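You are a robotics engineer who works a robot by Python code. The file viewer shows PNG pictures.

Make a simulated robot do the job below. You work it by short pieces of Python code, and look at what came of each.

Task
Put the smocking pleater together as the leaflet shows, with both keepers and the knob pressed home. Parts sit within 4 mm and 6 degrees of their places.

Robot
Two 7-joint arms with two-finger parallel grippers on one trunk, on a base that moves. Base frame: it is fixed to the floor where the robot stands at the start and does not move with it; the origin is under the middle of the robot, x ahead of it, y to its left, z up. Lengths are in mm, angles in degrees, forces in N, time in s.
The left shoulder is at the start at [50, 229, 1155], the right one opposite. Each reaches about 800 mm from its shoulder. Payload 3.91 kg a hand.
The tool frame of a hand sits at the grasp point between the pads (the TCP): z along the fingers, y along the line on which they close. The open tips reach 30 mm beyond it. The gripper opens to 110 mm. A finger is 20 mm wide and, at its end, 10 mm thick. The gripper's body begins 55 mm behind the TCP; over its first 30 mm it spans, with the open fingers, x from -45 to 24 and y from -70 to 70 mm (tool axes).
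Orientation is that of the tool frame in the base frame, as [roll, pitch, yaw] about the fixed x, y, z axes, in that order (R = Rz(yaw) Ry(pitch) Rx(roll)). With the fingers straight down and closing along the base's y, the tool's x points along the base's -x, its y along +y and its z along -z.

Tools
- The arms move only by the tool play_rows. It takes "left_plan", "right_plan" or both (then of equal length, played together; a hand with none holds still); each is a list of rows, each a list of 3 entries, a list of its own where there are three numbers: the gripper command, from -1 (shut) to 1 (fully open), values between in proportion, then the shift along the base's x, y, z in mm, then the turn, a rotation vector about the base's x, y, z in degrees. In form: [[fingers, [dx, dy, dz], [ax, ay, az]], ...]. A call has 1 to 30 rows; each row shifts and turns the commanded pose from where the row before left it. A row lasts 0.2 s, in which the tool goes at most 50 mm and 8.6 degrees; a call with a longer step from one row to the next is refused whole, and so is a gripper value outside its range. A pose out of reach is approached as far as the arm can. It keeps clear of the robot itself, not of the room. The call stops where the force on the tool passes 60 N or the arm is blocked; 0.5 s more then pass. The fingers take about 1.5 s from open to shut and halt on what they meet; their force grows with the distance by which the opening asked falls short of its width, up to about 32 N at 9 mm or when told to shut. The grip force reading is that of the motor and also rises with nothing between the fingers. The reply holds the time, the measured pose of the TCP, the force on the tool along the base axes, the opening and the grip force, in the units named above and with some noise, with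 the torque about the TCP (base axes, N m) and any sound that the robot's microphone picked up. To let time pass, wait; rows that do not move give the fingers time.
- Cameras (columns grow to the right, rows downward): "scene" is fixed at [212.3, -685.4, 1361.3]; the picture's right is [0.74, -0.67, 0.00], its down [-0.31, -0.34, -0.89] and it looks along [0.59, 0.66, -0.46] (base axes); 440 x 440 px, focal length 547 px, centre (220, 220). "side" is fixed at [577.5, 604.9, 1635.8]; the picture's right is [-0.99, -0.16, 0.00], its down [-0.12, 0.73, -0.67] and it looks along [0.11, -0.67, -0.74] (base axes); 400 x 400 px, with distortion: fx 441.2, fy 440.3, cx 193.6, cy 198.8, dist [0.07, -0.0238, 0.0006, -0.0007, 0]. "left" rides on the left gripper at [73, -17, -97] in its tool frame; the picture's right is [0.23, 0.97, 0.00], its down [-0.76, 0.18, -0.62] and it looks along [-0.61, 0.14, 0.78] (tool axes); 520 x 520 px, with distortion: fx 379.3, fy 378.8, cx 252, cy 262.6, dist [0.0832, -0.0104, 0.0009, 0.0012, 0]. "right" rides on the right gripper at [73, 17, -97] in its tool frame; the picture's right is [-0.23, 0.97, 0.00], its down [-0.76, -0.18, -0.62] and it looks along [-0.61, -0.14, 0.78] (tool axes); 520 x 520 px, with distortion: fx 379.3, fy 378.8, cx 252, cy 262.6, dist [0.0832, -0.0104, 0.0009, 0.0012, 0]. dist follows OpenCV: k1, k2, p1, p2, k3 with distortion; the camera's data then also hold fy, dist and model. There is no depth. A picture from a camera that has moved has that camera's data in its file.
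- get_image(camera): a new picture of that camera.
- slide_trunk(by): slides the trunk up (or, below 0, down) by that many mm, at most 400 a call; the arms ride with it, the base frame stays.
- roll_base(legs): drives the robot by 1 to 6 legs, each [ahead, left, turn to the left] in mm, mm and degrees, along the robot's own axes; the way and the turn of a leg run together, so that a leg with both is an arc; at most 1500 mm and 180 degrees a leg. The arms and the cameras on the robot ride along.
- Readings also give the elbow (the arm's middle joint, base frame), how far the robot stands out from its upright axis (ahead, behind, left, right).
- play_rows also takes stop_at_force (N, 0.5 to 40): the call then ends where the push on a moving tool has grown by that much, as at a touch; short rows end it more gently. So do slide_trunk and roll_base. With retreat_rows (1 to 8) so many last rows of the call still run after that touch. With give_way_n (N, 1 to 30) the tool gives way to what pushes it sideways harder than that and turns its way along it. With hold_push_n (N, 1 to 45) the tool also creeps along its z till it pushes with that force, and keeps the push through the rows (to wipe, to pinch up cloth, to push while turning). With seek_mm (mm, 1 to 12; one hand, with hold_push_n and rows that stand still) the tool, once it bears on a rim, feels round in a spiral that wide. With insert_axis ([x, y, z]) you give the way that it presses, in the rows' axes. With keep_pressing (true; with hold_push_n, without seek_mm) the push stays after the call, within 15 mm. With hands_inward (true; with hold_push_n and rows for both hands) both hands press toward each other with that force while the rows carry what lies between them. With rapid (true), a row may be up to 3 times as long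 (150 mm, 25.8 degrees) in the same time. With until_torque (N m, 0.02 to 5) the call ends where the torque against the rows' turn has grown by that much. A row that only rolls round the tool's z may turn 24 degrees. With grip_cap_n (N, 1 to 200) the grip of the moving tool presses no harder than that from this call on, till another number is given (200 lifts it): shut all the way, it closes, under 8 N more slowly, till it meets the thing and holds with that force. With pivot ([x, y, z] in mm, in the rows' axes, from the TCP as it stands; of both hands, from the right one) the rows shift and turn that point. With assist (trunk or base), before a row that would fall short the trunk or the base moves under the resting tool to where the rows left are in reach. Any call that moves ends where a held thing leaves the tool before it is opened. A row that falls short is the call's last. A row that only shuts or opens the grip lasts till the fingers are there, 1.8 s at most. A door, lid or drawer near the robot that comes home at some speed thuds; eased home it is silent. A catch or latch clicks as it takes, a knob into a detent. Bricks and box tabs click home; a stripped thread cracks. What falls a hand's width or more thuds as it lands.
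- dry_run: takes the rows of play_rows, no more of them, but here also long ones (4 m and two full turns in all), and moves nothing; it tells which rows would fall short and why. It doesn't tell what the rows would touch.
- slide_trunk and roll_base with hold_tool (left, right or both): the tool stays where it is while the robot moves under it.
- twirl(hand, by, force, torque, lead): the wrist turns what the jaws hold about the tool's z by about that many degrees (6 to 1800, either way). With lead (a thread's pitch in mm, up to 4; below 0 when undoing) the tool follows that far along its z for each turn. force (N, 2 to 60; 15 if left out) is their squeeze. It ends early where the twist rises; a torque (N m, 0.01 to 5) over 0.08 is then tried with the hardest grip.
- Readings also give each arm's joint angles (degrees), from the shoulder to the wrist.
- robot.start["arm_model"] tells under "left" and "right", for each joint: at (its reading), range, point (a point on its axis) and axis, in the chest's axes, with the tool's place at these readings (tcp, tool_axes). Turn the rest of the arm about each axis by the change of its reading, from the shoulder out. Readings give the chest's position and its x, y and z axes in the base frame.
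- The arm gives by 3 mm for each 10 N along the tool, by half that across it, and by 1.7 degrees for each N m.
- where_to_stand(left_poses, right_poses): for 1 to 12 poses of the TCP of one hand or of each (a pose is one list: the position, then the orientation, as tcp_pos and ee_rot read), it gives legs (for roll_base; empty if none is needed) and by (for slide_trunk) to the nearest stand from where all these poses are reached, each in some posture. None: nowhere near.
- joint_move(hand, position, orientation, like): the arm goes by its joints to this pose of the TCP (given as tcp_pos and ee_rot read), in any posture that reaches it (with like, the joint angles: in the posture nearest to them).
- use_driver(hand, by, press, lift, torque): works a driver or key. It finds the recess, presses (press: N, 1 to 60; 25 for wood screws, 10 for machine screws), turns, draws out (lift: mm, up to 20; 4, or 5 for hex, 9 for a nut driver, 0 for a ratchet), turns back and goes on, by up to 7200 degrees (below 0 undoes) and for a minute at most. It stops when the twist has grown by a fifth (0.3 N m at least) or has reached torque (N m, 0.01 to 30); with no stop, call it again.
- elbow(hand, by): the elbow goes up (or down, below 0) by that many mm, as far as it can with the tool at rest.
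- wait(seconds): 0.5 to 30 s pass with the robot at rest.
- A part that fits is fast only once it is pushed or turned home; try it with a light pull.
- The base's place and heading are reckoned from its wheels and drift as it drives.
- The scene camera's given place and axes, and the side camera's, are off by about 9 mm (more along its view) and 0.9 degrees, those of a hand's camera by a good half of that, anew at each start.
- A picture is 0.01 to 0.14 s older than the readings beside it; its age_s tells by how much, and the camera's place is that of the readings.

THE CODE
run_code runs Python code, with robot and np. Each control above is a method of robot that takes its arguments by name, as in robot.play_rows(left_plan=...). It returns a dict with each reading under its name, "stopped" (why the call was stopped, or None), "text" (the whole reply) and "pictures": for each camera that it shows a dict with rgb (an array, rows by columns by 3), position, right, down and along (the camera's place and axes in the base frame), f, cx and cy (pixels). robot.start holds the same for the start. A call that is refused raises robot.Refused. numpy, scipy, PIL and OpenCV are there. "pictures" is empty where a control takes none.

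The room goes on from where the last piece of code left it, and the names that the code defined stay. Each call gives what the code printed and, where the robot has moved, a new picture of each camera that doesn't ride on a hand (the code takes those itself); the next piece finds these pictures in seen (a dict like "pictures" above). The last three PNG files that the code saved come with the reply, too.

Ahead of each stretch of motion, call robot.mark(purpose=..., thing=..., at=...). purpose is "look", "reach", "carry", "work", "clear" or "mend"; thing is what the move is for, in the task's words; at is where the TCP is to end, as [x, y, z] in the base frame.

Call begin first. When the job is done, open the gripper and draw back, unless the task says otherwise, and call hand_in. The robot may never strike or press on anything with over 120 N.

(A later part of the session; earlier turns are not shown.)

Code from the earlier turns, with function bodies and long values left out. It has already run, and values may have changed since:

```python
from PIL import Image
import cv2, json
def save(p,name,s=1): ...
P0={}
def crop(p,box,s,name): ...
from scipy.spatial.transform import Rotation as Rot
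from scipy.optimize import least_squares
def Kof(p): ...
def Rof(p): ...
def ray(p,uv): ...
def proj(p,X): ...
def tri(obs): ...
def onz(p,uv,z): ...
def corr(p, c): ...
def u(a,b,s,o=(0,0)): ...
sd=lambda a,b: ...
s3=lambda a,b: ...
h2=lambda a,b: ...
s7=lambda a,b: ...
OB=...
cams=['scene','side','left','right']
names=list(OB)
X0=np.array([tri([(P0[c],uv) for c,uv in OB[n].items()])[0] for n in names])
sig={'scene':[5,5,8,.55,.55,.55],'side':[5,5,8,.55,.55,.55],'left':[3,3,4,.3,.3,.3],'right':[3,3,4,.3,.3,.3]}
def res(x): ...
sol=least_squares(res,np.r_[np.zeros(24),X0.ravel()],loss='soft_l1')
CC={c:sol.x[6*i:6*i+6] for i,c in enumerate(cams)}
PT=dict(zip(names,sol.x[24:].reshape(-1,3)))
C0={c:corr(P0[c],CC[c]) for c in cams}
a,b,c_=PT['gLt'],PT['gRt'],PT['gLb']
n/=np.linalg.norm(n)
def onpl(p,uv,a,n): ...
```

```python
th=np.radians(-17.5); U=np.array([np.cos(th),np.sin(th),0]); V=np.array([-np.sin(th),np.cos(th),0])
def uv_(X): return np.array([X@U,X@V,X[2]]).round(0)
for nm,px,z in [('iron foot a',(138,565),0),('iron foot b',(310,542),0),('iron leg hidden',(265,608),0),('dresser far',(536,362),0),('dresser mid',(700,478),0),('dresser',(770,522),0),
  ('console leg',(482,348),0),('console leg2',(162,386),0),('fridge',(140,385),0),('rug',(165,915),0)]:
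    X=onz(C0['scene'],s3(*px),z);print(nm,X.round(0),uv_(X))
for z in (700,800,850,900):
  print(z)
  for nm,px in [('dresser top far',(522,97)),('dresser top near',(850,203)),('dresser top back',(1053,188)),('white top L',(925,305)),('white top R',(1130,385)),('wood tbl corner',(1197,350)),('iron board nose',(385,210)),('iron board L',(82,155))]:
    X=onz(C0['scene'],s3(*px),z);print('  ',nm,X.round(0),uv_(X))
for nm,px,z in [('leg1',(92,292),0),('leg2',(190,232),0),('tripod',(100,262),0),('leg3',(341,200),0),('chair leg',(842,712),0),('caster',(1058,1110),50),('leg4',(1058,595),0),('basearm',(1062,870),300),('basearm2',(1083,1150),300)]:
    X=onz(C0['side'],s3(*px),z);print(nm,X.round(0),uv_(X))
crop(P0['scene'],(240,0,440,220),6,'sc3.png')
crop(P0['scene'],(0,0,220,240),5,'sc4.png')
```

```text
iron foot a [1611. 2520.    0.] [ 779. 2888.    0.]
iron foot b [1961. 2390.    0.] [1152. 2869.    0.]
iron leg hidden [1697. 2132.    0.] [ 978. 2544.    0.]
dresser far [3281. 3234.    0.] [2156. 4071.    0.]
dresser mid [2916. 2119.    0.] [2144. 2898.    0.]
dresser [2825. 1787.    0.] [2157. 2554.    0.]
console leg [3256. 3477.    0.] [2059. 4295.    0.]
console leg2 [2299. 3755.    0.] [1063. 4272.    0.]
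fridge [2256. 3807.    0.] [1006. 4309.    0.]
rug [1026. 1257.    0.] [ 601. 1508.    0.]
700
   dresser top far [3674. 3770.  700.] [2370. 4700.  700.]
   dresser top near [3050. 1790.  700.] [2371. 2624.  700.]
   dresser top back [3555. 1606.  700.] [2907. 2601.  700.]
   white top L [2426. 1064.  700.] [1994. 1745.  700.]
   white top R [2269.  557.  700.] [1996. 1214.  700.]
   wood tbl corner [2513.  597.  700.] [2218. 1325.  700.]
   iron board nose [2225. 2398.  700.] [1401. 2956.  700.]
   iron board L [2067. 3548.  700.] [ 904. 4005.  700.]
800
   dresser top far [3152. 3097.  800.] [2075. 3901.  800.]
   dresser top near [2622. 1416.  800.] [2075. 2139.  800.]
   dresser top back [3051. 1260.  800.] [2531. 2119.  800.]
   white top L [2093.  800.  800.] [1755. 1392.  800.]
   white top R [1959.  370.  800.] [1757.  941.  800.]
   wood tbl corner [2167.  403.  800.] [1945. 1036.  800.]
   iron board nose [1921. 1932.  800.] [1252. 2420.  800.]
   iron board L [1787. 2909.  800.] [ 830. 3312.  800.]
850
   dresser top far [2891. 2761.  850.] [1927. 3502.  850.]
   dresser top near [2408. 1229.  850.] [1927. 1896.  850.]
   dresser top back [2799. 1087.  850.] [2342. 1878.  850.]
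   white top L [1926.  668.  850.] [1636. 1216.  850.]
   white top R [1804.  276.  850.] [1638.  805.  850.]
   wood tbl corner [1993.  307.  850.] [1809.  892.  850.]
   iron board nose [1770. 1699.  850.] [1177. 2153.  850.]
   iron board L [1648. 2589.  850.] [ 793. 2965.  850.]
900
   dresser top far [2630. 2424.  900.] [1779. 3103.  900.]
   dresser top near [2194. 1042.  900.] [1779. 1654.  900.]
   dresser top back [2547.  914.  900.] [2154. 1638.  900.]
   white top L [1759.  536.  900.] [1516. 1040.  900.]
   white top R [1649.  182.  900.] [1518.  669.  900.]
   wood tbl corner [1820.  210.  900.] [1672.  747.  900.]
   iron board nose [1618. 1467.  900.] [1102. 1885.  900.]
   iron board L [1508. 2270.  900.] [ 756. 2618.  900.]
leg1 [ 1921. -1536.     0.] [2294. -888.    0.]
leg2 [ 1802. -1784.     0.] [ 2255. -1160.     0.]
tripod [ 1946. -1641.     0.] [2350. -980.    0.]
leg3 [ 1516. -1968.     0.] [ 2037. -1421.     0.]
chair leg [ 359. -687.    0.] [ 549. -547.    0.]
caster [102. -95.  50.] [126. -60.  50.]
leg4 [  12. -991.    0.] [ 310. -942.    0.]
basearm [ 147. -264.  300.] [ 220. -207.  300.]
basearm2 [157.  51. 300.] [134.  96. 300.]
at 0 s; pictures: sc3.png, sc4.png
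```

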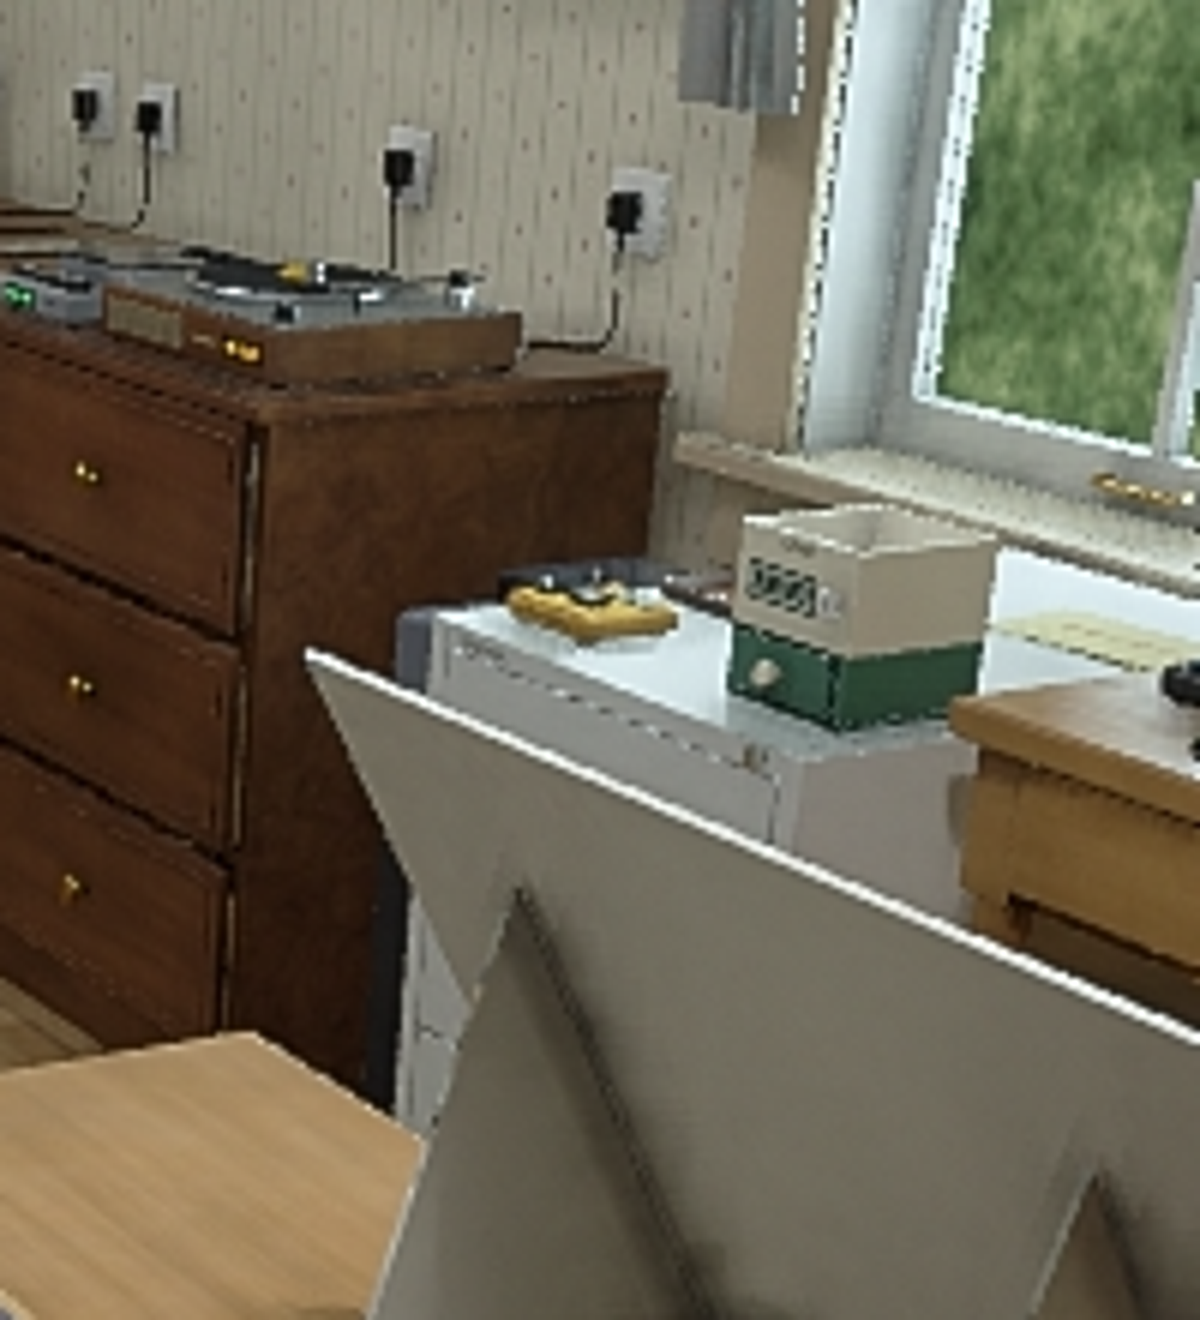

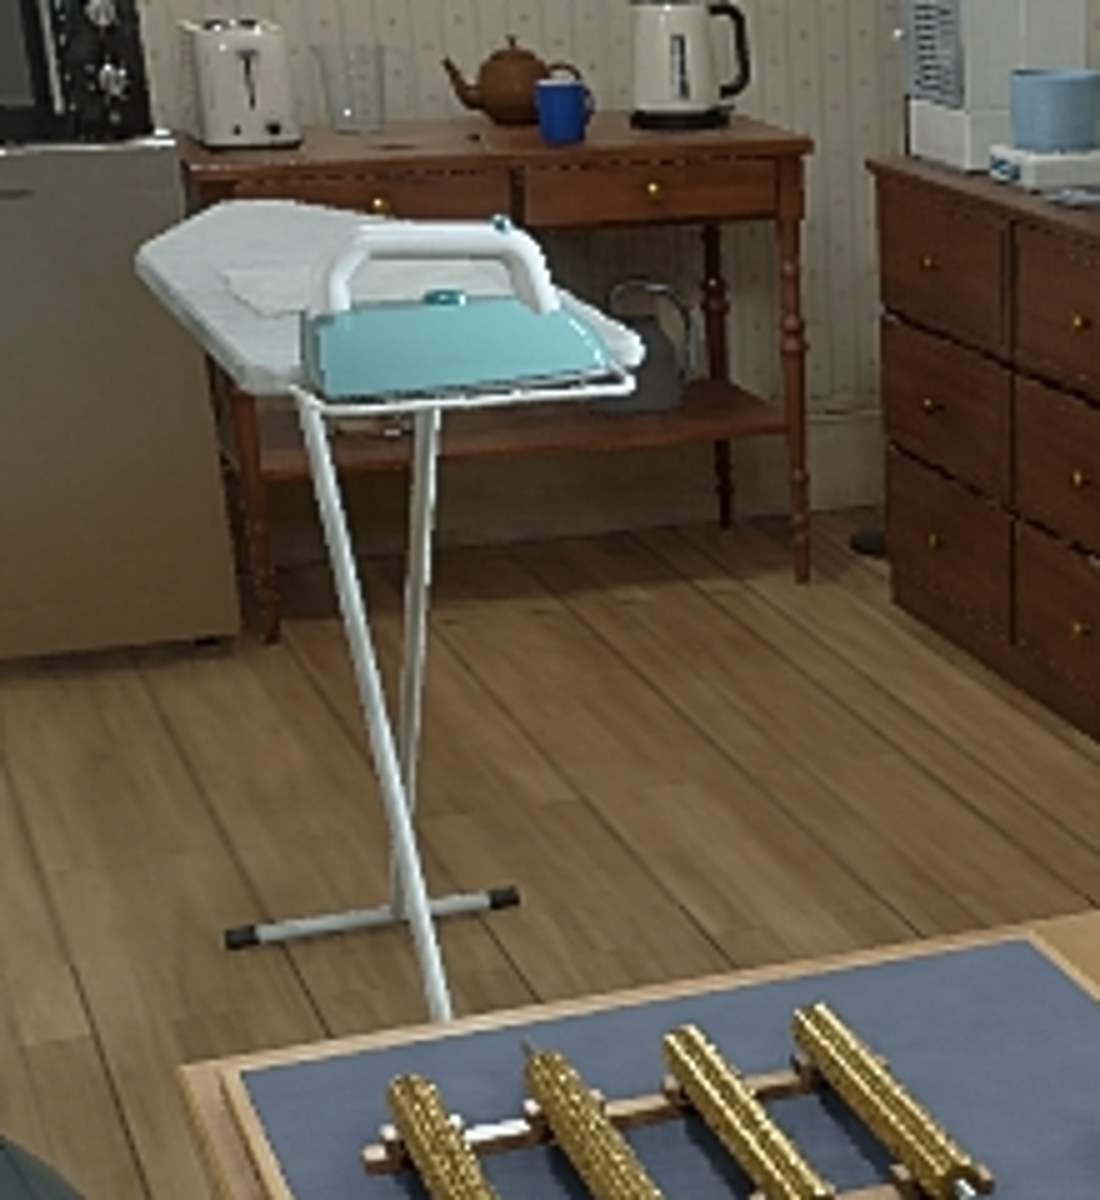

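```python
for z in (100,150,200,250,300):
    print(z,[onz(C0['side'],s3(*px),z).round(0)[:2] for px in [(1060,880),(1075,845),(1062,925),(1083,1150),(1058,1110)]])
crop(P0['side'],(300,240,400,400),7,'sd3.png')
AM=robot.start['arm_model']
def fk(hand,q):
    m=AM[hand]; R=np.eye(3); t=np.zeros(3); pts=[]
    for i in range(7):
        a=np.array(m['axis'][i]);a/=np.linalg.norm(a);p=np.array(m['point'][i])
        pts.append(R@p+t)
        Ri=Rot.from_rotvec(a*np.radians(q[i]-m['at'][i])).as_matrix()
        t=R@(p-Ri@p)+t; R=R@Ri
    return R@np.array(m['tcp'])+t, R@np.array(m['tool_axes']).T, np.array(pts)
def ik(hand,p,R,q0,w=0.02):
    lo,hi=np.array(AM[hand]['range']).T
    def f(q):
        P,Q,_=fk(hand,q)
        return np.r_[P-p,np.degrees(Rot.from_matrix(Q@R.T).as_rotvec())*3,(q-q0)*w]
    s=least_squares(f,np.clip(q0,lo+3.1,hi-3.1),bounds=(lo+3,hi-3))
    e=f(s.x);return s.x,np.linalg.norm(e[:3]),np.linalg.norm(e[3:6])/3
print(fk('right',AM['right']['at']))
print(fk('right',[0,0,0,2,0,0,0]))
print(robot.where_to_stand(right_poses=[[843,-182,900,180,0,-90-11.6]]))
```

```text
100 [array([  87., -378.]), array([  63., -436.]), array([  90., -313.]), array([ 94., -32.]), array([117., -73.])]
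150 [array([ 103., -346.]), array([  80., -402.]), array([ 106., -283.]), array([110., -11.]), array([132., -51.])]
200 [array([ 119., -314.]), array([  96., -368.]), array([ 122., -253.]), array([125.,   9.]), array([147., -29.])]
250 [array([ 135., -282.]), array([ 113., -334.]), array([ 138., -223.]), array([141.,  30.]), array([162.,  -7.])]
300 [array([ 151., -250.]), array([ 130., -300.]), array([ 154., -193.]), array([157.,  51.]), array([177.,  15.])]
(array([ 296.6, -190.4,   30.4]), array([[-1.,  0.,  0.],
       [ 0.,  1.,  0.],
       [ 0.,  0., -1.]]), array([[  50. , -164.6,    0. ],
       [  50. , -229. ,    0. ],
       [ 106.6, -299.8,   20.9],
       [ 248.7, -453.2,   82.4],
       [ 274.6, -373.7,  133.7],
       [ 296.6, -190.4,  220.4],
       [ 296.6, -190.4,  165.4]]))
(array([  67.22, -229.04, -800.46]), array([[-1.  , -0.  ,  0.03],
       [-0.  ,  1.  , -0.  ],
       [-0.03, -0.  , -1.  ]]), array([[  50.  , -164.6 ,    0.  ],
       [  50.  , -229.  ,    0.  ],
       [  50.  , -229.02,  -93.02],
       [  70.02, -229.04, -310.06],
       [  53.44, -229.05, -406.74],
       [  60.58, -229.03, -610.58],
       [  62.5 , -229.03, -665.55]]))
{'stopped': None, 'text': 'legs: [[225.0, 75.0, 0.0], [0.0, 0.0, 30.0]]\nby: 0.0', 'legs': [[225.0, 75.0, 0.0], [0.0, 0.0, 30.0]], 'by': 0.0, 'pictures': {}}
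at 0 s; pictures: scene, side, sd3.png
```

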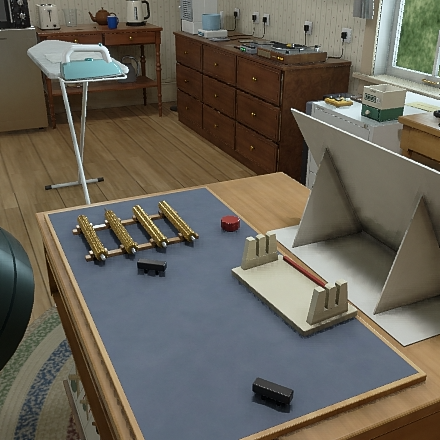

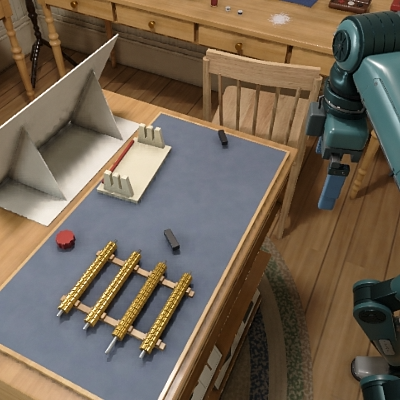

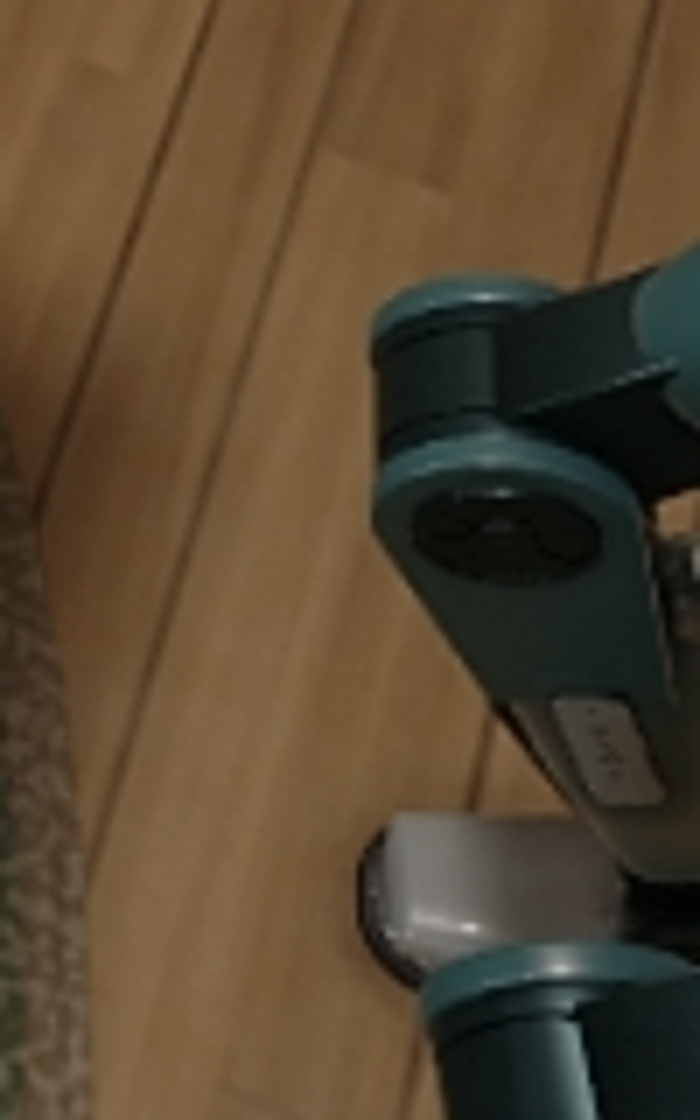

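```python
def W(u_,v_,z): return U*u_+V*v_+np.array([0,0,z])
# camera in tool frame
def Rtool(rot): return Rot.from_euler('xyz',rot,degrees=True).as_matrix()
CT={'right':(np.array([73,17,-97.]),np.array([[-0.227,0.974,0],[-0.762,-0.178,-0.623],[-0.607,-0.141,0.782]])),
    'left':(np.array([73,-17,-97.]),np.array([[0.227,0.974,0],[-0.762,0.178,-0.623],[-0.607,0.141,0.782]]))}
def camat(hand,p,R):
    t,M=CT[hand];q=dict(P0[hand]);q['position']=p+R@t;q['right'],q['down'],q['along']=M@R.T;return q
maskR=np.full((520,520),255,np.uint8)
cv2.fillPoly(maskR,[np.array([(0,412),(519,343),(519,519),(0,519)]),np.array([(0,282),(68,215),(92,213),(117,256),(45,410),(0,412)]),np.array([(420,143),(450,137),(519,175),(519,345),(418,200)])],0)
maskR[:6]=0;maskR[:,:6]=0;maskR[:,-6:]=0
G=np.array([W(1139-152*b,-85+401*a,829+269*b) for a in np.linspace(0.02,.98,12) for b in np.linspace(0.03,.97,9)])
def cover(cam):
    uv=proj(cam,G).round().astype(int);ok=(uv>=0).all(1)&(uv<520).all(1)
    ok[ok]=maskR[uv[ok,1],uv[ok,0]]>0;return ok.mean(),cv2.contourArea(cv2.convexHull(uv.astype(np.int32)))
q0=np.array(AM['right']['at']);out=[]
B=W(1063,115,963)
for ru,hd in [(950,0),(1050,0),(950,-17.5),(1050,-17.5)]:
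  st=W(ru,950,1155);Rb=Rot.from_euler('z',hd,degrees=True).as_matrix()
  for off in [(280,110,230),(230,130,290),(320,90,200)]:
    c=B+W(*off);d=(B-c)/np.linalg.norm(B-c)
    _,vv=ray(dict(P0['right'],position=np.zeros(3),right=CT['right'][1][0],down=CT['right'][1][1],along=CT['right'][1][2]),(265,170))
    R0=Rot.align_vectors([d],[vv])[0].as_matrix()
    for roll in range(0,360,15):
        R=Rot.from_rotvec(d*np.radians(roll)).as_matrix()@R0;p=c-R@CT['right'][0]
        cv_,ar=cover(camat('right',p,R))
        if cv_<.93: continue
        q,e,er=ik('right',Rb.T@(p-st),Rb.T@R,q0)
        if e<2 and er<1: out.append((np.abs(q-q0).sum(),ru,hd,off,roll,cv_,ar,q.round(0),p.round(0),Rot.from_matrix(R).as_euler('xyz',degrees=True).round(1)))
out.sort(key=lambda x:x[0])
for o in out[:25]: print(o)
```

```text
(np.float64(286.7748788933459), 1050, -17.5, (230, 130, 290), 210, np.float64(0.9351851851851852), 111142.0, array([  59.,  114.,  -38.,   77., -108.,  112.,  -53.]), array([1209., -157., 1179.]), array([162.5,  15.6,  -6.5]))
(np.float64(375.44201991844636), 950, -17.5, (230, 130, 290), 210, np.float64(0.9351851851851852), 111142.0, array([ 13., 115., -11.,  64., -93., 101., -48.]), array([1209., -157., 1179.]), array([162.5,  15.6,  -6.5]))
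(np.float64(382.5070308375733), 950, 0, (230, 130, 290), 210, np.float64(0.9351851851851852), 111142.0, array([ 144.,   40.,   70.,   65.,   37.,   68., -107.]), array([1209., -157., 1179.]), array([162.5,  15.6,  -6.5]))
(np.float64(392.71535494891396), 1050, 0, (230, 130, 290), 210, np.float64(0.9351851851851852), 111142.0, array([ 160.,   38.,   63.,   74.,   28.,   60., -115.]), array([1209., -157., 1179.]), array([162.5,  15.6,  -6.5]))
at 0 s; pictures: none, as the robot has not moved
```

```python
out=[]
camT=dict(P0['right'],position=np.zeros(3),right=CT['right'][1][0],down=CT['right'][1][1],along=CT['right'][1][2])
for ru,hd in [(950,-17.5),(1050,-17.5),(1050,0),(1100,-35)]:
  st=W(ru,950,1155);Rb=Rot.from_euler('z',hd,degrees=True).as_matrix()
  for off in [(280,180,280),(230,150,330),(330,160,220),(330,230,280)]:
   for aim in [(250,190),(270,160)]:
    c=B+W(*off);d=(B-c)/np.linalg.norm(B-c)
    _,vv=ray(camT,aim)
    R0=Rot.align_vectors([d],[vv])[0].as_matrix()
    for roll in range(0,360,15):
        R=Rot.from_rotvec(d*np.radians(roll)).as_matrix()@R0;p=c-R@CT['right'][0]
        cv_,ar=cover(camat('right',p,R))
        if cv_<.95: continue
        q,e,er=ik('right',Rb.T@(p-st),Rb.T@R,q0)
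        if e<2 and er<1: out.append((round(np.abs(q-q0).sum()),ru,hd,off,roll,round(cv_,2),ar,q.round(0),p.round(0),Rot.from_matrix(R).as_euler('xyz',degrees=True).round(1)))
out.sort(key=lambda x:x[0])
for o in out[:30]: print(*o)
```

```text
260 1100 -35 (330, 160, 220) 195 0.95 97497.0 [ 138.   65. -133.   68. -105.  112.  -56.] [1298. -168. 1139.] [171.2  32.2   6.6]
261 1050 0 (330, 230, 280) 165 0.95 72436.0 [  33.  130.  -51.   66.  -81.  112. -100.] [1329. -129. 1191.] [-159.5   21.4   47.6]
261 1050 0 (330, 230, 280) 180 0.95 71177.0 [ 45. 131. -50.  74. -89. 112. -83.] [1327. -124. 1191.] [-171.8   26.3   34. ]
263 1050 0 (280, 180, 280) 210 0.96 89179.0 [  74.  133.  -55.   84. -111.  112.  -61.] [1266. -141. 1180.] [161.3  21.8   1.7]
266 1050 0 (330, 160, 220) 195 0.95 97497.0 [  64.  124.  -60.   74. -112.  112.  -64.] [1298. -168. 1139.] [171.2  32.2   6.6]
267 1050 0 (330, 230, 280) 195 0.97 69951.0 [ 54. 132. -50.  83. -97. 112. -67.] [1325. -119. 1191.] [174.5  28.3  19.1]
273 1050 0 (330, 230, 280) 210 0.98 68974.0 [  62.  133.  -51.   91. -104.  112.  -52.] [1325. -114. 1190.] [160.7  27.    4.1]
276 1050 0 (330, 230, 280) 195 0.96 73682.0 [ 49. 134. -50.  84. -94. 112. -62.] [1320. -111. 1198.] [174.1  31.6  13.9]
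278 1100 -35 (330, 160, 220) 210 0.96 95526.5 [ 139.   69. -132.   77. -112.  112.  -40.] [1298. -163. 1137.] [156.4  30.   -8.8]
283 1050 0 (330, 230, 280) 210 1.0 71981.0 [  55.  135.  -51.   92. -100.  112.  -46.] [1321. -103. 1194.] [160.1  29.2  -1.8]
288 1050 0 (330, 230, 280) 150 0.95 73534.0 [  21.  129.  -53.   58.  -73.  112. -118.] [1332. -134. 1189.] [-149.1   14.1   59.4]
289 1050 -17.5 (230, 150, 330) 225 0.95 86339.0 [  64.  114.  -35.   83. -110.  112.  -46.] [1223. -146. 1210.] [154.5   8.7 -10.5]
295 1050 -17.5 (280, 180, 280) 225 0.96 87719.0 [  57.  112.  -38.   92. -113.  112.  -36.] [1267. -136. 1177.] [149.9  17.8 -11.9]
298 950 -17.5 (330, 160, 220) 210 0.96 95526.5 [ 137.   71. -131.   58. -118.  112.  -44.] [1298. -163. 1137.] [156.4  30.   -8.8]
298 1050 -17.5 (280, 180, 280) 210 0.96 89179.0 [  47.  113.  -31.   84. -106.  112.  -52.] [1266. -141. 1180.] [161.3  21.8   1.7]
312 1050 -17.5 (280, 180, 280) 210 0.96 92619.5 [  40.  116.  -29.   85. -102.  112.  -45.] [1262. -130. 1184.] [160.9  23.9  -4.4]
315 1050 0 (330, 230, 280) 135 0.95 74733.5 [   7.  128.  -55.   50.  -64.  112. -136.] [1335. -137. 1186.] [-140.6    5.1   69.5]
333 1050 -17.5 (330, 230, 280) 165 0.95 72436.0 [ -7. 125. -10.  61. -74. 112. -95.] [1329. -129. 1191.] [-159.5   21.4   47.6]
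335 1050 -17.5 (330, 230, 280) 180 0.95 71177.0 [  5. 121.  -9.  71. -84. 112. -77.] [1327. -124. 1191.] [-171.8   26.3   34. ]
335 1050 -17.5 (330, 230, 280) 195 0.97 69951.0 [ 16. 118. -11.  80. -92. 112. -60.] [1325. -119. 1191.] [174.5  28.3  19.1]
335 1050 -17.5 (330, 230, 280) 210 0.98 68974.0 [  25.  115.  -15.   88. -100.  112.  -44.] [1325. -114. 1190.] [160.7  27.    4.1]
339 1050 -17.5 (330, 230, 280) 225 0.98 67752.0 [  31.  114.  -19.   95. -106.  112.  -29.] [1325. -109. 1187.] [148.   22.8  -9.9]
340 1050 0 (330, 230, 280) 120 0.95 75117.5 [  -6.  127.  -58.   45.  -57.  112. -155.] [1338. -139. 1182.] [-133.8   -5.2   78.1]
342 1050 -17.5 (330, 230, 280) 195 0.96 73682.0 [ 12. 122. -13.  80. -89. 112. -56.] [1320. -111. 1198.] [174.1  31.6  13.9]
345 1050 -17.5 (330, 160, 220) 210 0.96 95526.5 [  26.  106.  -20.   80. -113.  112.  -41.] [1298. -163. 1137.] [156.4  30.   -8.8]
345 1050 -17.5 (330, 230, 280) 210 1.0 71981.0 [ 20. 120. -15.  88. -95. 112. -39.] [1321. -103. 1194.] [160.1  29.2  -1.8]
349 1050 -17.5 (330, 230, 280) 240 0.97 66859.0 [  34.  114.  -23.  102. -112.  112.  -13.] [1326. -105. 1184.] [137.1  16.  -22.1]
352 1050 -17.5 (330, 230, 280) 225 0.98 70728.0 [  25.  119.  -18.   95. -101.  112.  -22.] [1322.  -97. 1189.] [147.7  23.8 -15.9]
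356 1050 -17.5 (330, 160, 220) 195 0.95 97497.0 [  13.  108.  -10.   71. -106.  112.  -57.] [1298. -168. 1139.] [171.2  32.2   6.6]
360 1050 0 (330, 230, 280) 105 0.95 75489.0 [ -14.  126.  -59.   45.  -56.  112. -169.] [1342. -140. 1178.] [-128.4  -16.3   85.6]
at 0 s; pictures: none, as the robot has not moved
```

```python
LOG=[]
def rd(r,keys=('tcp_pos','ee_rot','contact_force','ft_torque','gripper_width','grasp_force','joint angles','elbow'),hands=('left','right')):
    global last; last=r
    print('t',r['t'],'stopped',r['stopped'],'base',r.get('robot x, y, heading'),'out',r.get('stands out'),'chest',r.get('chest position'))
    for h in hands: print(h,{k:(np.round(r[h+'_'+k],2).tolist()) for k in keys if h+'_'+k in r})
    for l in r['text'].split('\n'):
        if 'sound' in l or 'heard' in l or 'click' in l or 'thud' in l: print('>>',l)
def pic(c):
    r=robot.get_image(camera=c); return r['pictures'][c]
robot.mark(purpose='look',thing='floor on the way to the leaflet',at=[445,96,1183])
r=robot.play_rows(left_plan=[[1,[0,0,0],[0,0,18]]]*4); rd(r)
p=pic('left'); P_l1=p; save(p,'l.png',2)
for px in [(0,0),(519,0),(260,0),(0,310),(260,335),(519,380)]: print(px,onz(p,px,0).round(0))
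```

```text
t 1.3 stopped None base [-2.4, 3.0, -0.1] out [516.0, 295.0, 412.0, 521.0] chest [-1.3, 0.8, 1156.1]
left {'tcp_pos': [445.0, 96.7, 1182.6], 'ee_rot': [-179.9, 0.1, -107.7], 'contact_force': [0.3, -0.1, -0.5], 'ft_torque': [-0.02, 0.0, -0.01], 'gripper_width': 109.9, 'grasp_force': 0.1, 'joint angles': [124.7, 26.0, -98.5, 87.2, -59.4, 98.5, -46.5], 'elbow': [287.2, 346.4, 1318.1]}
right {'tcp_pos': [297.7, -190.2, 1185.2], 'ee_rot': [-180.0, 0.0, 180.0], 'contact_force': [0.4, 0.2, 0.0], 'ft_torque': [-0.03, 0.02, -0.03], 'gripper_width': 110.0, 'grasp_force': 0.0, 'joint angles': [110.1, 49.7, -65.0, 121.7, -54.7, 115.0, -96.8], 'elbow': [248.7, -455.8, 1238.1]}
(0, 0) [1125.   85.    0.]
(519, 0) [-257.  197.    0.]
(260, 0) [429. 126.   0.]
(0, 310) [1706. 1223.    0.]
(260, 335) [ 518. 1505.    0.]
(519, 380) [-847. 1950.    0.]
at 1 s; pictures: scene, side, l.png
```

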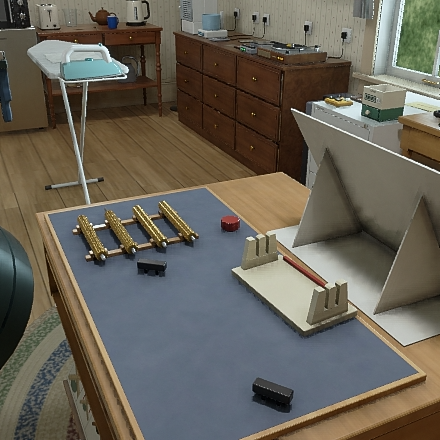

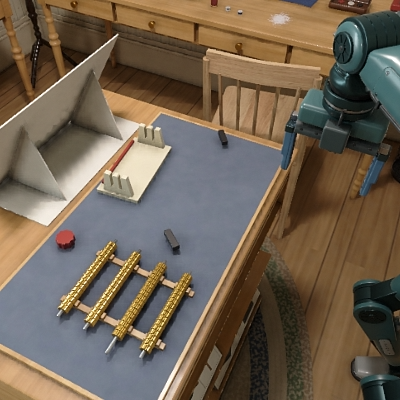

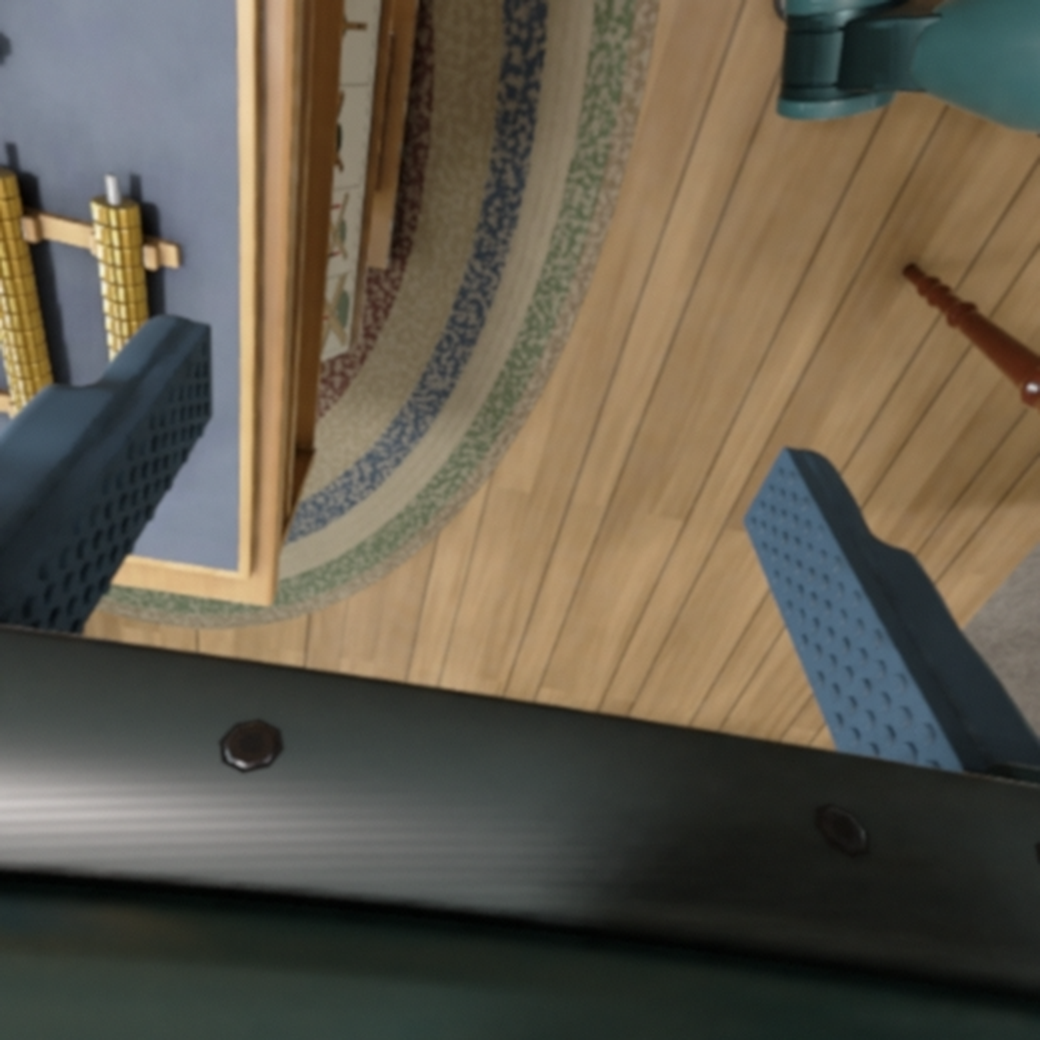

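```python
c=corr(P_l1,CC['left'])
X=onz(c,h2(908,268),0);print('leg foot',X,uv_(X))
for z in (200,300,400,500): print(z,onz(c,h2(1032,385),z))
X=onz(c,h2(272,604),828);print('table corner',X,uv_(X))
X=onz(c,h2(1000,580),0);print('grey rug',X,uv_(X))
for z in (350,400,450,500,550): print('knee',z,onz(c,h2(778,110),z),onz(c,h2(1030,130),z+100))
print(tri([(c,h2(785,30)),(C0['side'],s3(1083,1150))]))
X=onz(c,h2(785,15),50);print('foot',X)
```

```text
leg foot [-185.74  542.64   -0.  ] [-340.  462.   -0.]
200 [-316.64  664.06  200.  ]
300 [-246.8   604.56  300.  ]
400 [-176.95  545.05  400.  ]
500 [-107.11  485.55  500.  ]
table corner [666.05 447.59 828.  ] [501. 627. 828.]
grey rug [-553.19 1271.58    0.  ] [-910. 1046.    0.]
knee 350 [164.5  215.27 350.  ] [-42.84 237.01 450.  ]
knee 400 [179.21 204.83 400.  ] [-13.88 224.01 500.  ]
knee 450 [193.91 194.39 450.  ] [ 15.07 211.   550.  ]
knee 500 [208.62 183.95 500.  ] [ 44.02 198.   600.  ]
knee 550 [223.32 173.51 550.  ] [ 72.98 184.99 650.  ]
(array([211.49, 127.24, 484.9 ]), [3.0, 3.0])
foot [ 85.53 169.51  50.  ]
at 1 s; pictures: none, as the robot has not moved
```

```python
def legto(cur,tgt):
    # cur,tgt = (x,y,heading)
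    dth=tgt[2]-cur[2]; m=np.radians(cur[2]+dth/2); d=np.array(tgt[:2])-np.array(cur[:2])
    k=np.sinc(np.radians(dth)/2/np.pi)
    return [float((np.cos(m)*d[0]+np.sin(m)*d[1])/k),float((-np.sin(m)*d[0]+np.cos(m)*d[1])/k),float(dth)]
def legs(way):
    cur=list(last['robot x, y, heading']);L=[]
    for w in way:
        t=[*W(w[0],w[1],0)[:2],w[2]];L.append(legto(cur,t));cur=t
    return L
L=legs([(145,220,-17.5),(145,850,-17.5),(250,955,-17.5)]);print(L)
robot.mark(purpose='look',thing='leaflet',at=W(695,1052,1183).round().tolist())
r=robot.roll_base(legs=L);rd(r)
P_r2=pic('right');save(P_r2,'r.png',2);P_l2=pic('left');save(P_l2,'l.png',2)
```

```text
[[180.13110068244066, 193.6817297074794, -17.4], [0.0, 630.0, 0.0], [105.00000000000009, 105.0, 0.0]]
t 10.6 stopped None base [515.1, 820.2, -17.6] out [516.0, 295.0, 412.0, 521.0] chest [516.6, 823.1, 1156.7]
left {'tcp_pos': [970.9, 780.4, 1181.7], 'ee_rot': [180.0, 0.1, -125.8], 'contact_force': [-0.4, 1.1, 1.0], 'ft_torque': [0.02, 0.02, 0.01], 'gripper_width': 109.9, 'grasp_force': 0.1, 'joint angles': [124.6, 26.0, -98.4, 87.2, -59.4, 98.6, -46.8], 'elbow': [897.3, 1066.9, 1319.3]}
right {'tcp_pos': [740.1, 550.6, 1185.7], 'ee_rot': [-180.0, 0.0, 162.2], 'contact_force': [-0.8, 0.1, 0.9], 'ft_torque': [0.0, 0.0, 0.02], 'gripper_width': 110.0, 'grasp_force': 0.2, 'joint angles': [110.1, 49.6, -64.9, 121.7, -54.7, 115.0, -96.8], 'elbow': [612.9, 314.1, 1237.5]}
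at 11 s; pictures: scene, side, r.png, l.png
```

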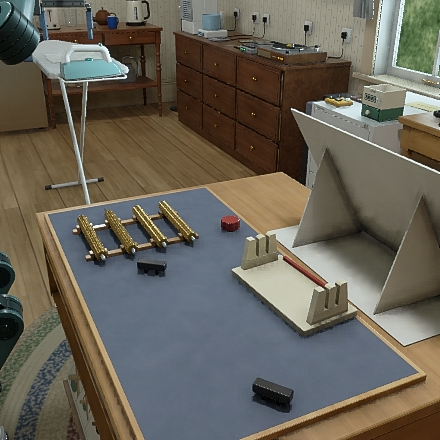

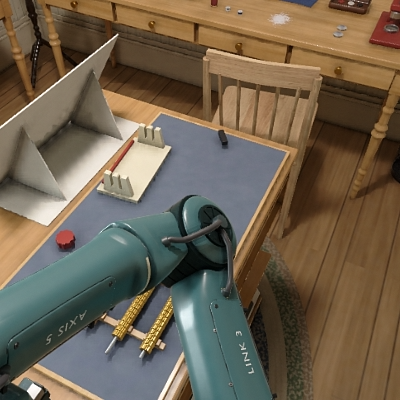

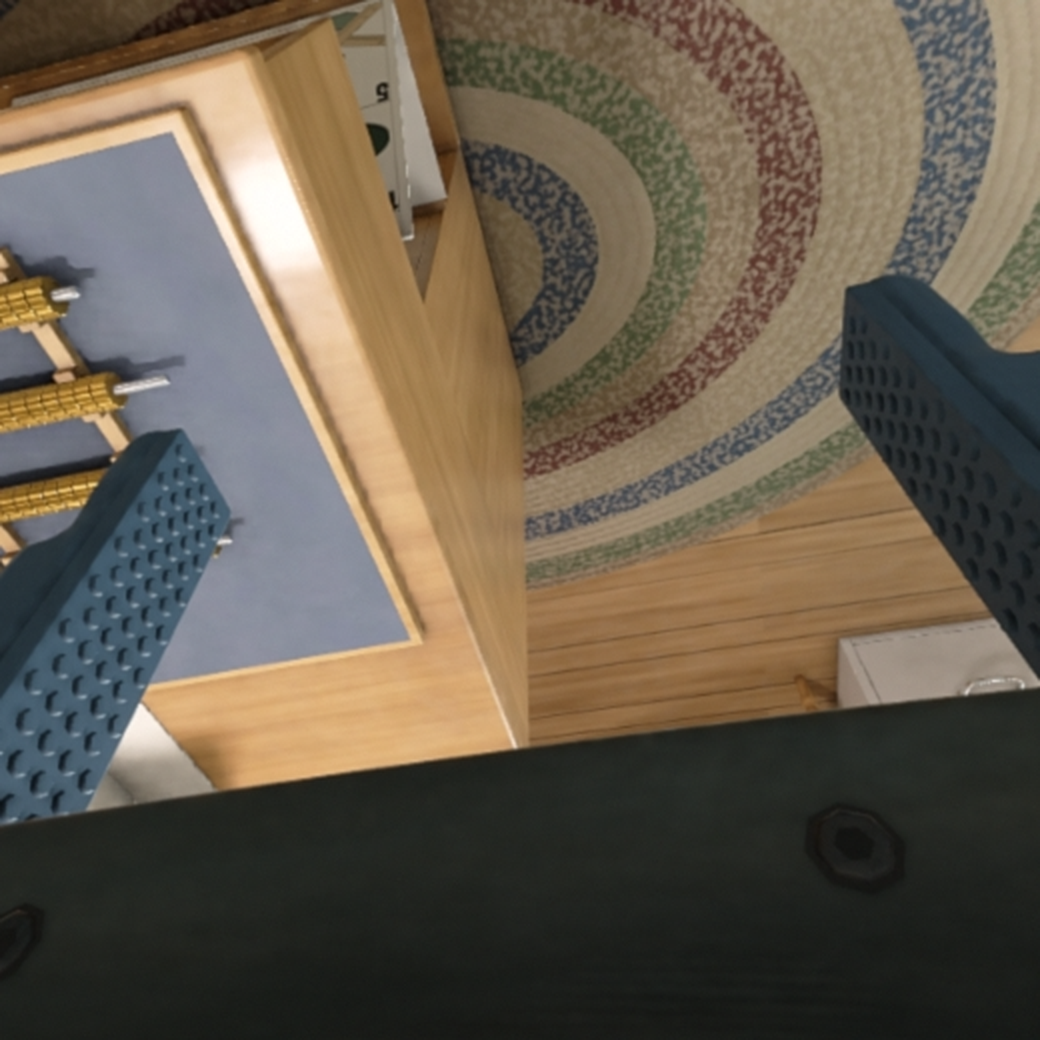

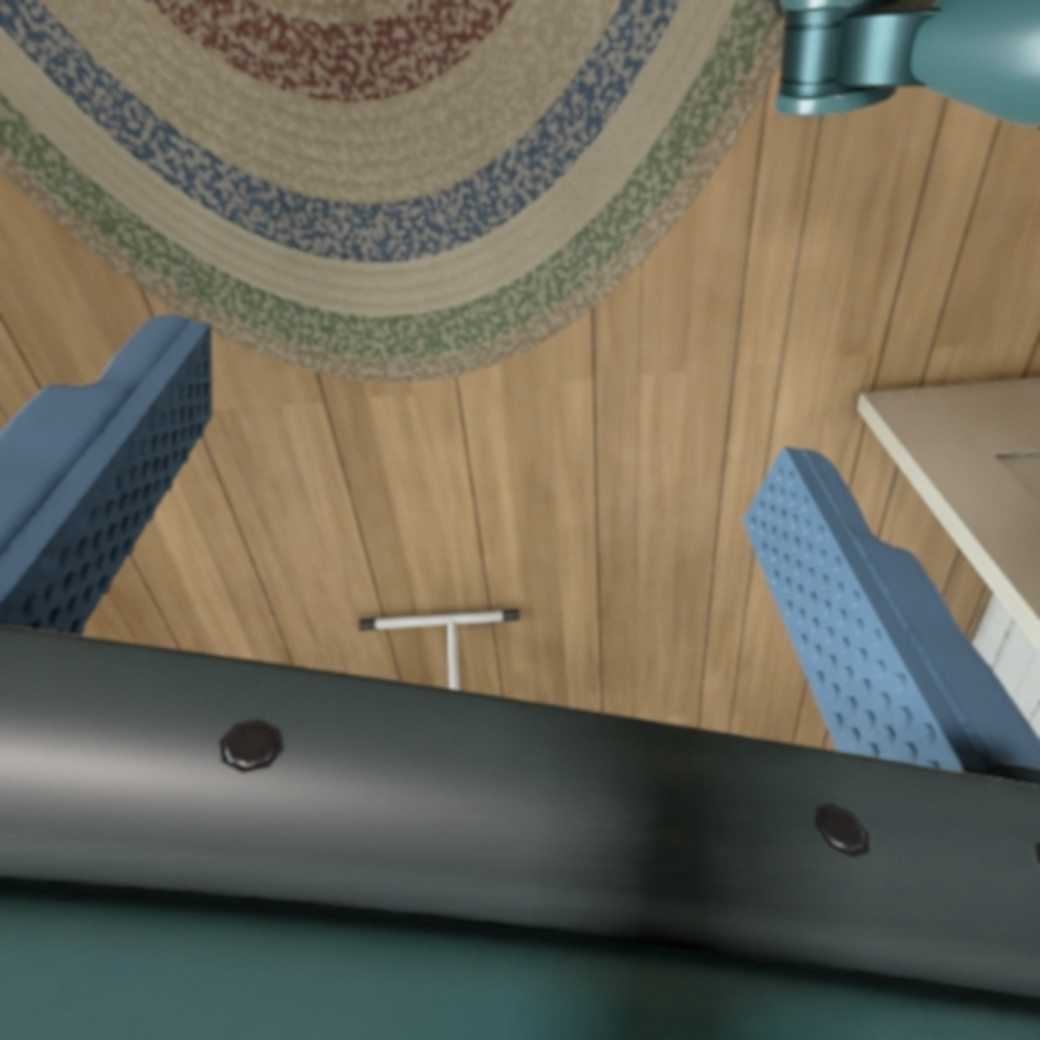

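```python
cl=corr(P_l2,CC['left']);cr=corr(P_r2,CC['right'])
print('door',uv_(onz(cl,h2(862,398),0)),uv_(onz(cl,h2(1039,380),0)))
print('iron foot',uv_(onz(cl,h2(362,625),0)),uv_(onz(cl,h2(518,614),0)))
print('table corner',uv_(onz(cr,h2(250,52),828)),'table side floor',uv_(onz(cr,h2(523,400),0)))
print('cabinet',uv_(onz(cr,h2(840,640),0)),'leg',uv_(onz(cr,h2(800,680),0)))
print('r1p',uv_(onz(cr,h2(78,294),860)),uv_(PT['r1p']),'r2p',uv_(onz(cr,h2(169,381),860)),uv_(PT['r2p']))
print(uv_(np.array([*last['robot x, y, heading'][:2],0])),uv_(np.array(last['left_elbow'])))
```

```text
door [  86. 1730.    0.] [-213. 1725.    0.]
iron foot [1147. 2246.    0.] [ 771. 2243.    0.]
table corner [494. 628. 828.] table side floor [1164.  631.    0.]
cabinet [1978. 1224.    0.] leg [2107. 1132.    0.]
r1p [576. 494. 860.] [590. 500. 859.] r2p [635. 515. 860.] [649. 521. 860.]
[245. 937.   0.] [ 535. 1287. 1319.]
at 11 s; pictures: none, as the robot has not moved
```

```python
L=legs([(1050,948,-17.5)]);L[0][2]=0.0;print(L)
robot.mark(purpose='look',thing='leaflet',at=[1266,-141,1180])
r=robot.roll_base(legs=L);rd(r)
if r['stopped'] is None:
    r=robot.joint_move(hand='right',position=[1262,-143,1180],orientation=[161.3,21.8,1.7],like=[47,113,-31,84,-106,112,-52]);rd(r)
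    PL1=pic('right');save(PL1,'r.png',2.5)
```

```text
[[805.3696070348444, 11.570622934511661, 0.0]]
t 14.8 stopped None base [1261.0, 586.2, -18.8] out [514.0, 295.0, 412.0, 521.0] chest [1259.8, 585.2, 1157.3]
left {'tcp_pos': [1713.1, 532.3, 1183.4], 'ee_rot': [-179.9, 0.0, -127.0], 'contact_force': [-0.2, -1.0, 0.0], 'ft_torque': [-0.01, 0.0, 0.0], 'gripper_width': 109.9, 'grasp_force': 0.2, 'joint angles': [124.6, 26.0, -98.4, 87.2, -59.4, 98.6, -46.8], 'elbow': [1646.3, 820.0, 1315.5]}
right {'tcp_pos': [1479.5, 309.6, 1185.9], 'ee_rot': [-180.0, 0.0, 161.1], 'contact_force': [-0.4, -0.2, 1.3], 'ft_torque': [-0.04, 0.0, 0.01], 'gripper_width': 110.0, 'grasp_force': 0.1, 'joint angles': [110.1, 49.6, -64.9, 121.7, -54.7, 115.0, -96.8], 'elbow': [1352.9, 74.1, 1236.6]}
t 18.7 stopped None base [1261.4, 586.0, -18.8] out [515.0, 295.0, 412.0, 760.0] chest [1263.4, 585.6, 1156.4]
left {'tcp_pos': [1715.7, 532.7, 1182.8], 'ee_rot': [-180.0, 0.0, -127.0], 'contact_force': [-0.3, -0.1, 0.1], 'ft_torque': [0.01, 0.02, 0.01], 'gripper_width': 109.9, 'grasp_force': 0.0, 'joint angles': [124.8, 26.0, -98.7, 87.3, -59.3, 98.5, -46.9], 'elbow': [1647.9, 819.3, 1317.9]}
right {'tcp_pos': [1261.7, -144.3, 1180.8], 'ee_rot': [161.5, 21.8, 1.6], 'contact_force': [0.3, -0.4, 0.1], 'ft_torque': [0.0, 0.0, -0.02], 'gripper_width': 110.0, 'grasp_force': 0.1, 'joint angles': [16.3, 130.8, -30.1, 83.0, -78.6, 89.0, -47.8], 'elbow': [1122.9, 134.4, 1348.6]}
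at 19 s; pictures: scene, side, r.png
```

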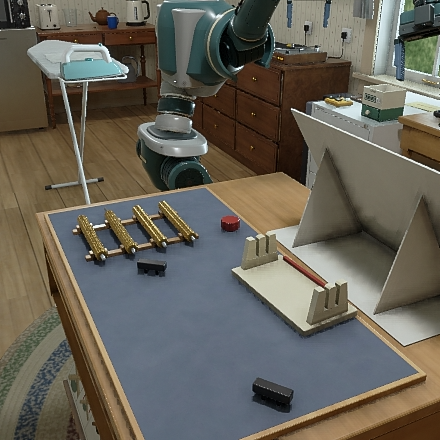

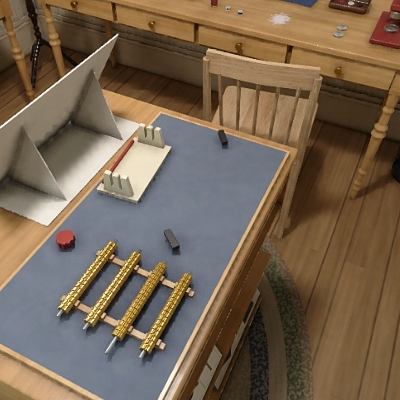

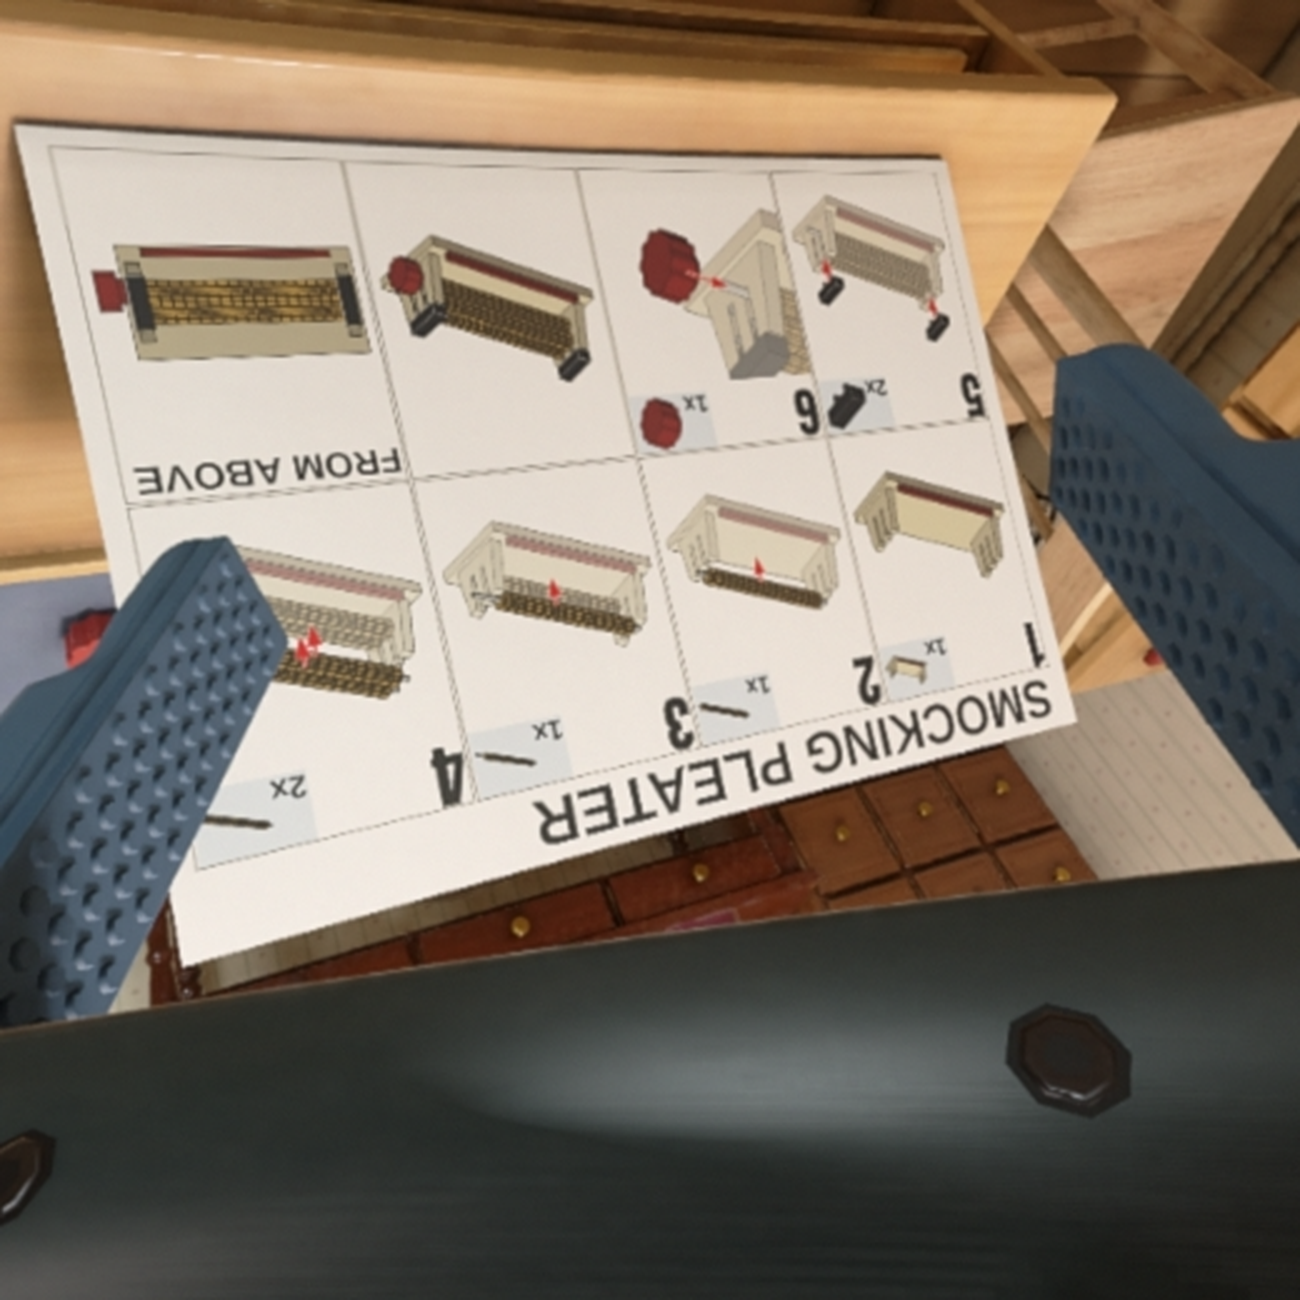

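```python
def avg(c,n=8):
    ps=[pic(c) for _ in range(n)];q=dict(ps[-1]);q['rgb']=np.mean([np.asarray(p['rgb'],float) for p in ps],0)
    for k in ('position','right','down','along'): q[k]=np.mean([p[k] for p in ps],0)
    return q
PL1=avg('right',10)
def rectify(p,corners,Wd,Hd):
    K=Kof(p);d=np.array(p['dist'])
    n=cv2.undistortPoints(np.array(corners,float)[:,None],K,d)[:,0]
    H=cv2.getPerspectiveTransform(np.float32([[0,0],[Wd,0],[Wd,Hd],[0,Hd]]),np.float32(n))
    g=np.stack(np.meshgrid(np.arange(Wd),np.arange(Hd)),-1).reshape(-1,1,2).astype(float)
    m=cv2.perspectiveTransform(g,H)[:,0]
    r2=(m**2).sum(1);k=1+d[0]*r2+d[1]*r2**2
    x=m[:,0]*k+2*d[2]*m[:,0]*m[:,1]+d[3]*(r2+2*m[:,0]**2);y=m[:,1]*k+d[2]*(r2+2*m[:,1]**2)+2*d[3]*m[:,0]*m[:,1]
    return cv2.remap(np.float32(p['rgb']),np.float32(x*K[0,0]+K[0,2]).reshape(Hd,Wd),np.float32(y*K[1,1]+K[1,2]).reshape(Hd,Wd),cv2.INTER_LANCZOS4).clip(0,255).astype(np.uint8)
im=rectify(PL1,[u(1076,721,2.5),u(185,965,2.5),u(15,124,2.5),u(944,159,2.5)],3200,2480)
Image.fromarray(im[250:1330,:1620]).save('a.png');Image.fromarray(im[250:1330,1580:]).save('b.png');Image.fromarray(im[1300:,:]).resize((2000,738),Image.LANCZOS).save('c.png')
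```

```text
at 19 s; pictures: a.png, b.png, c.png
```

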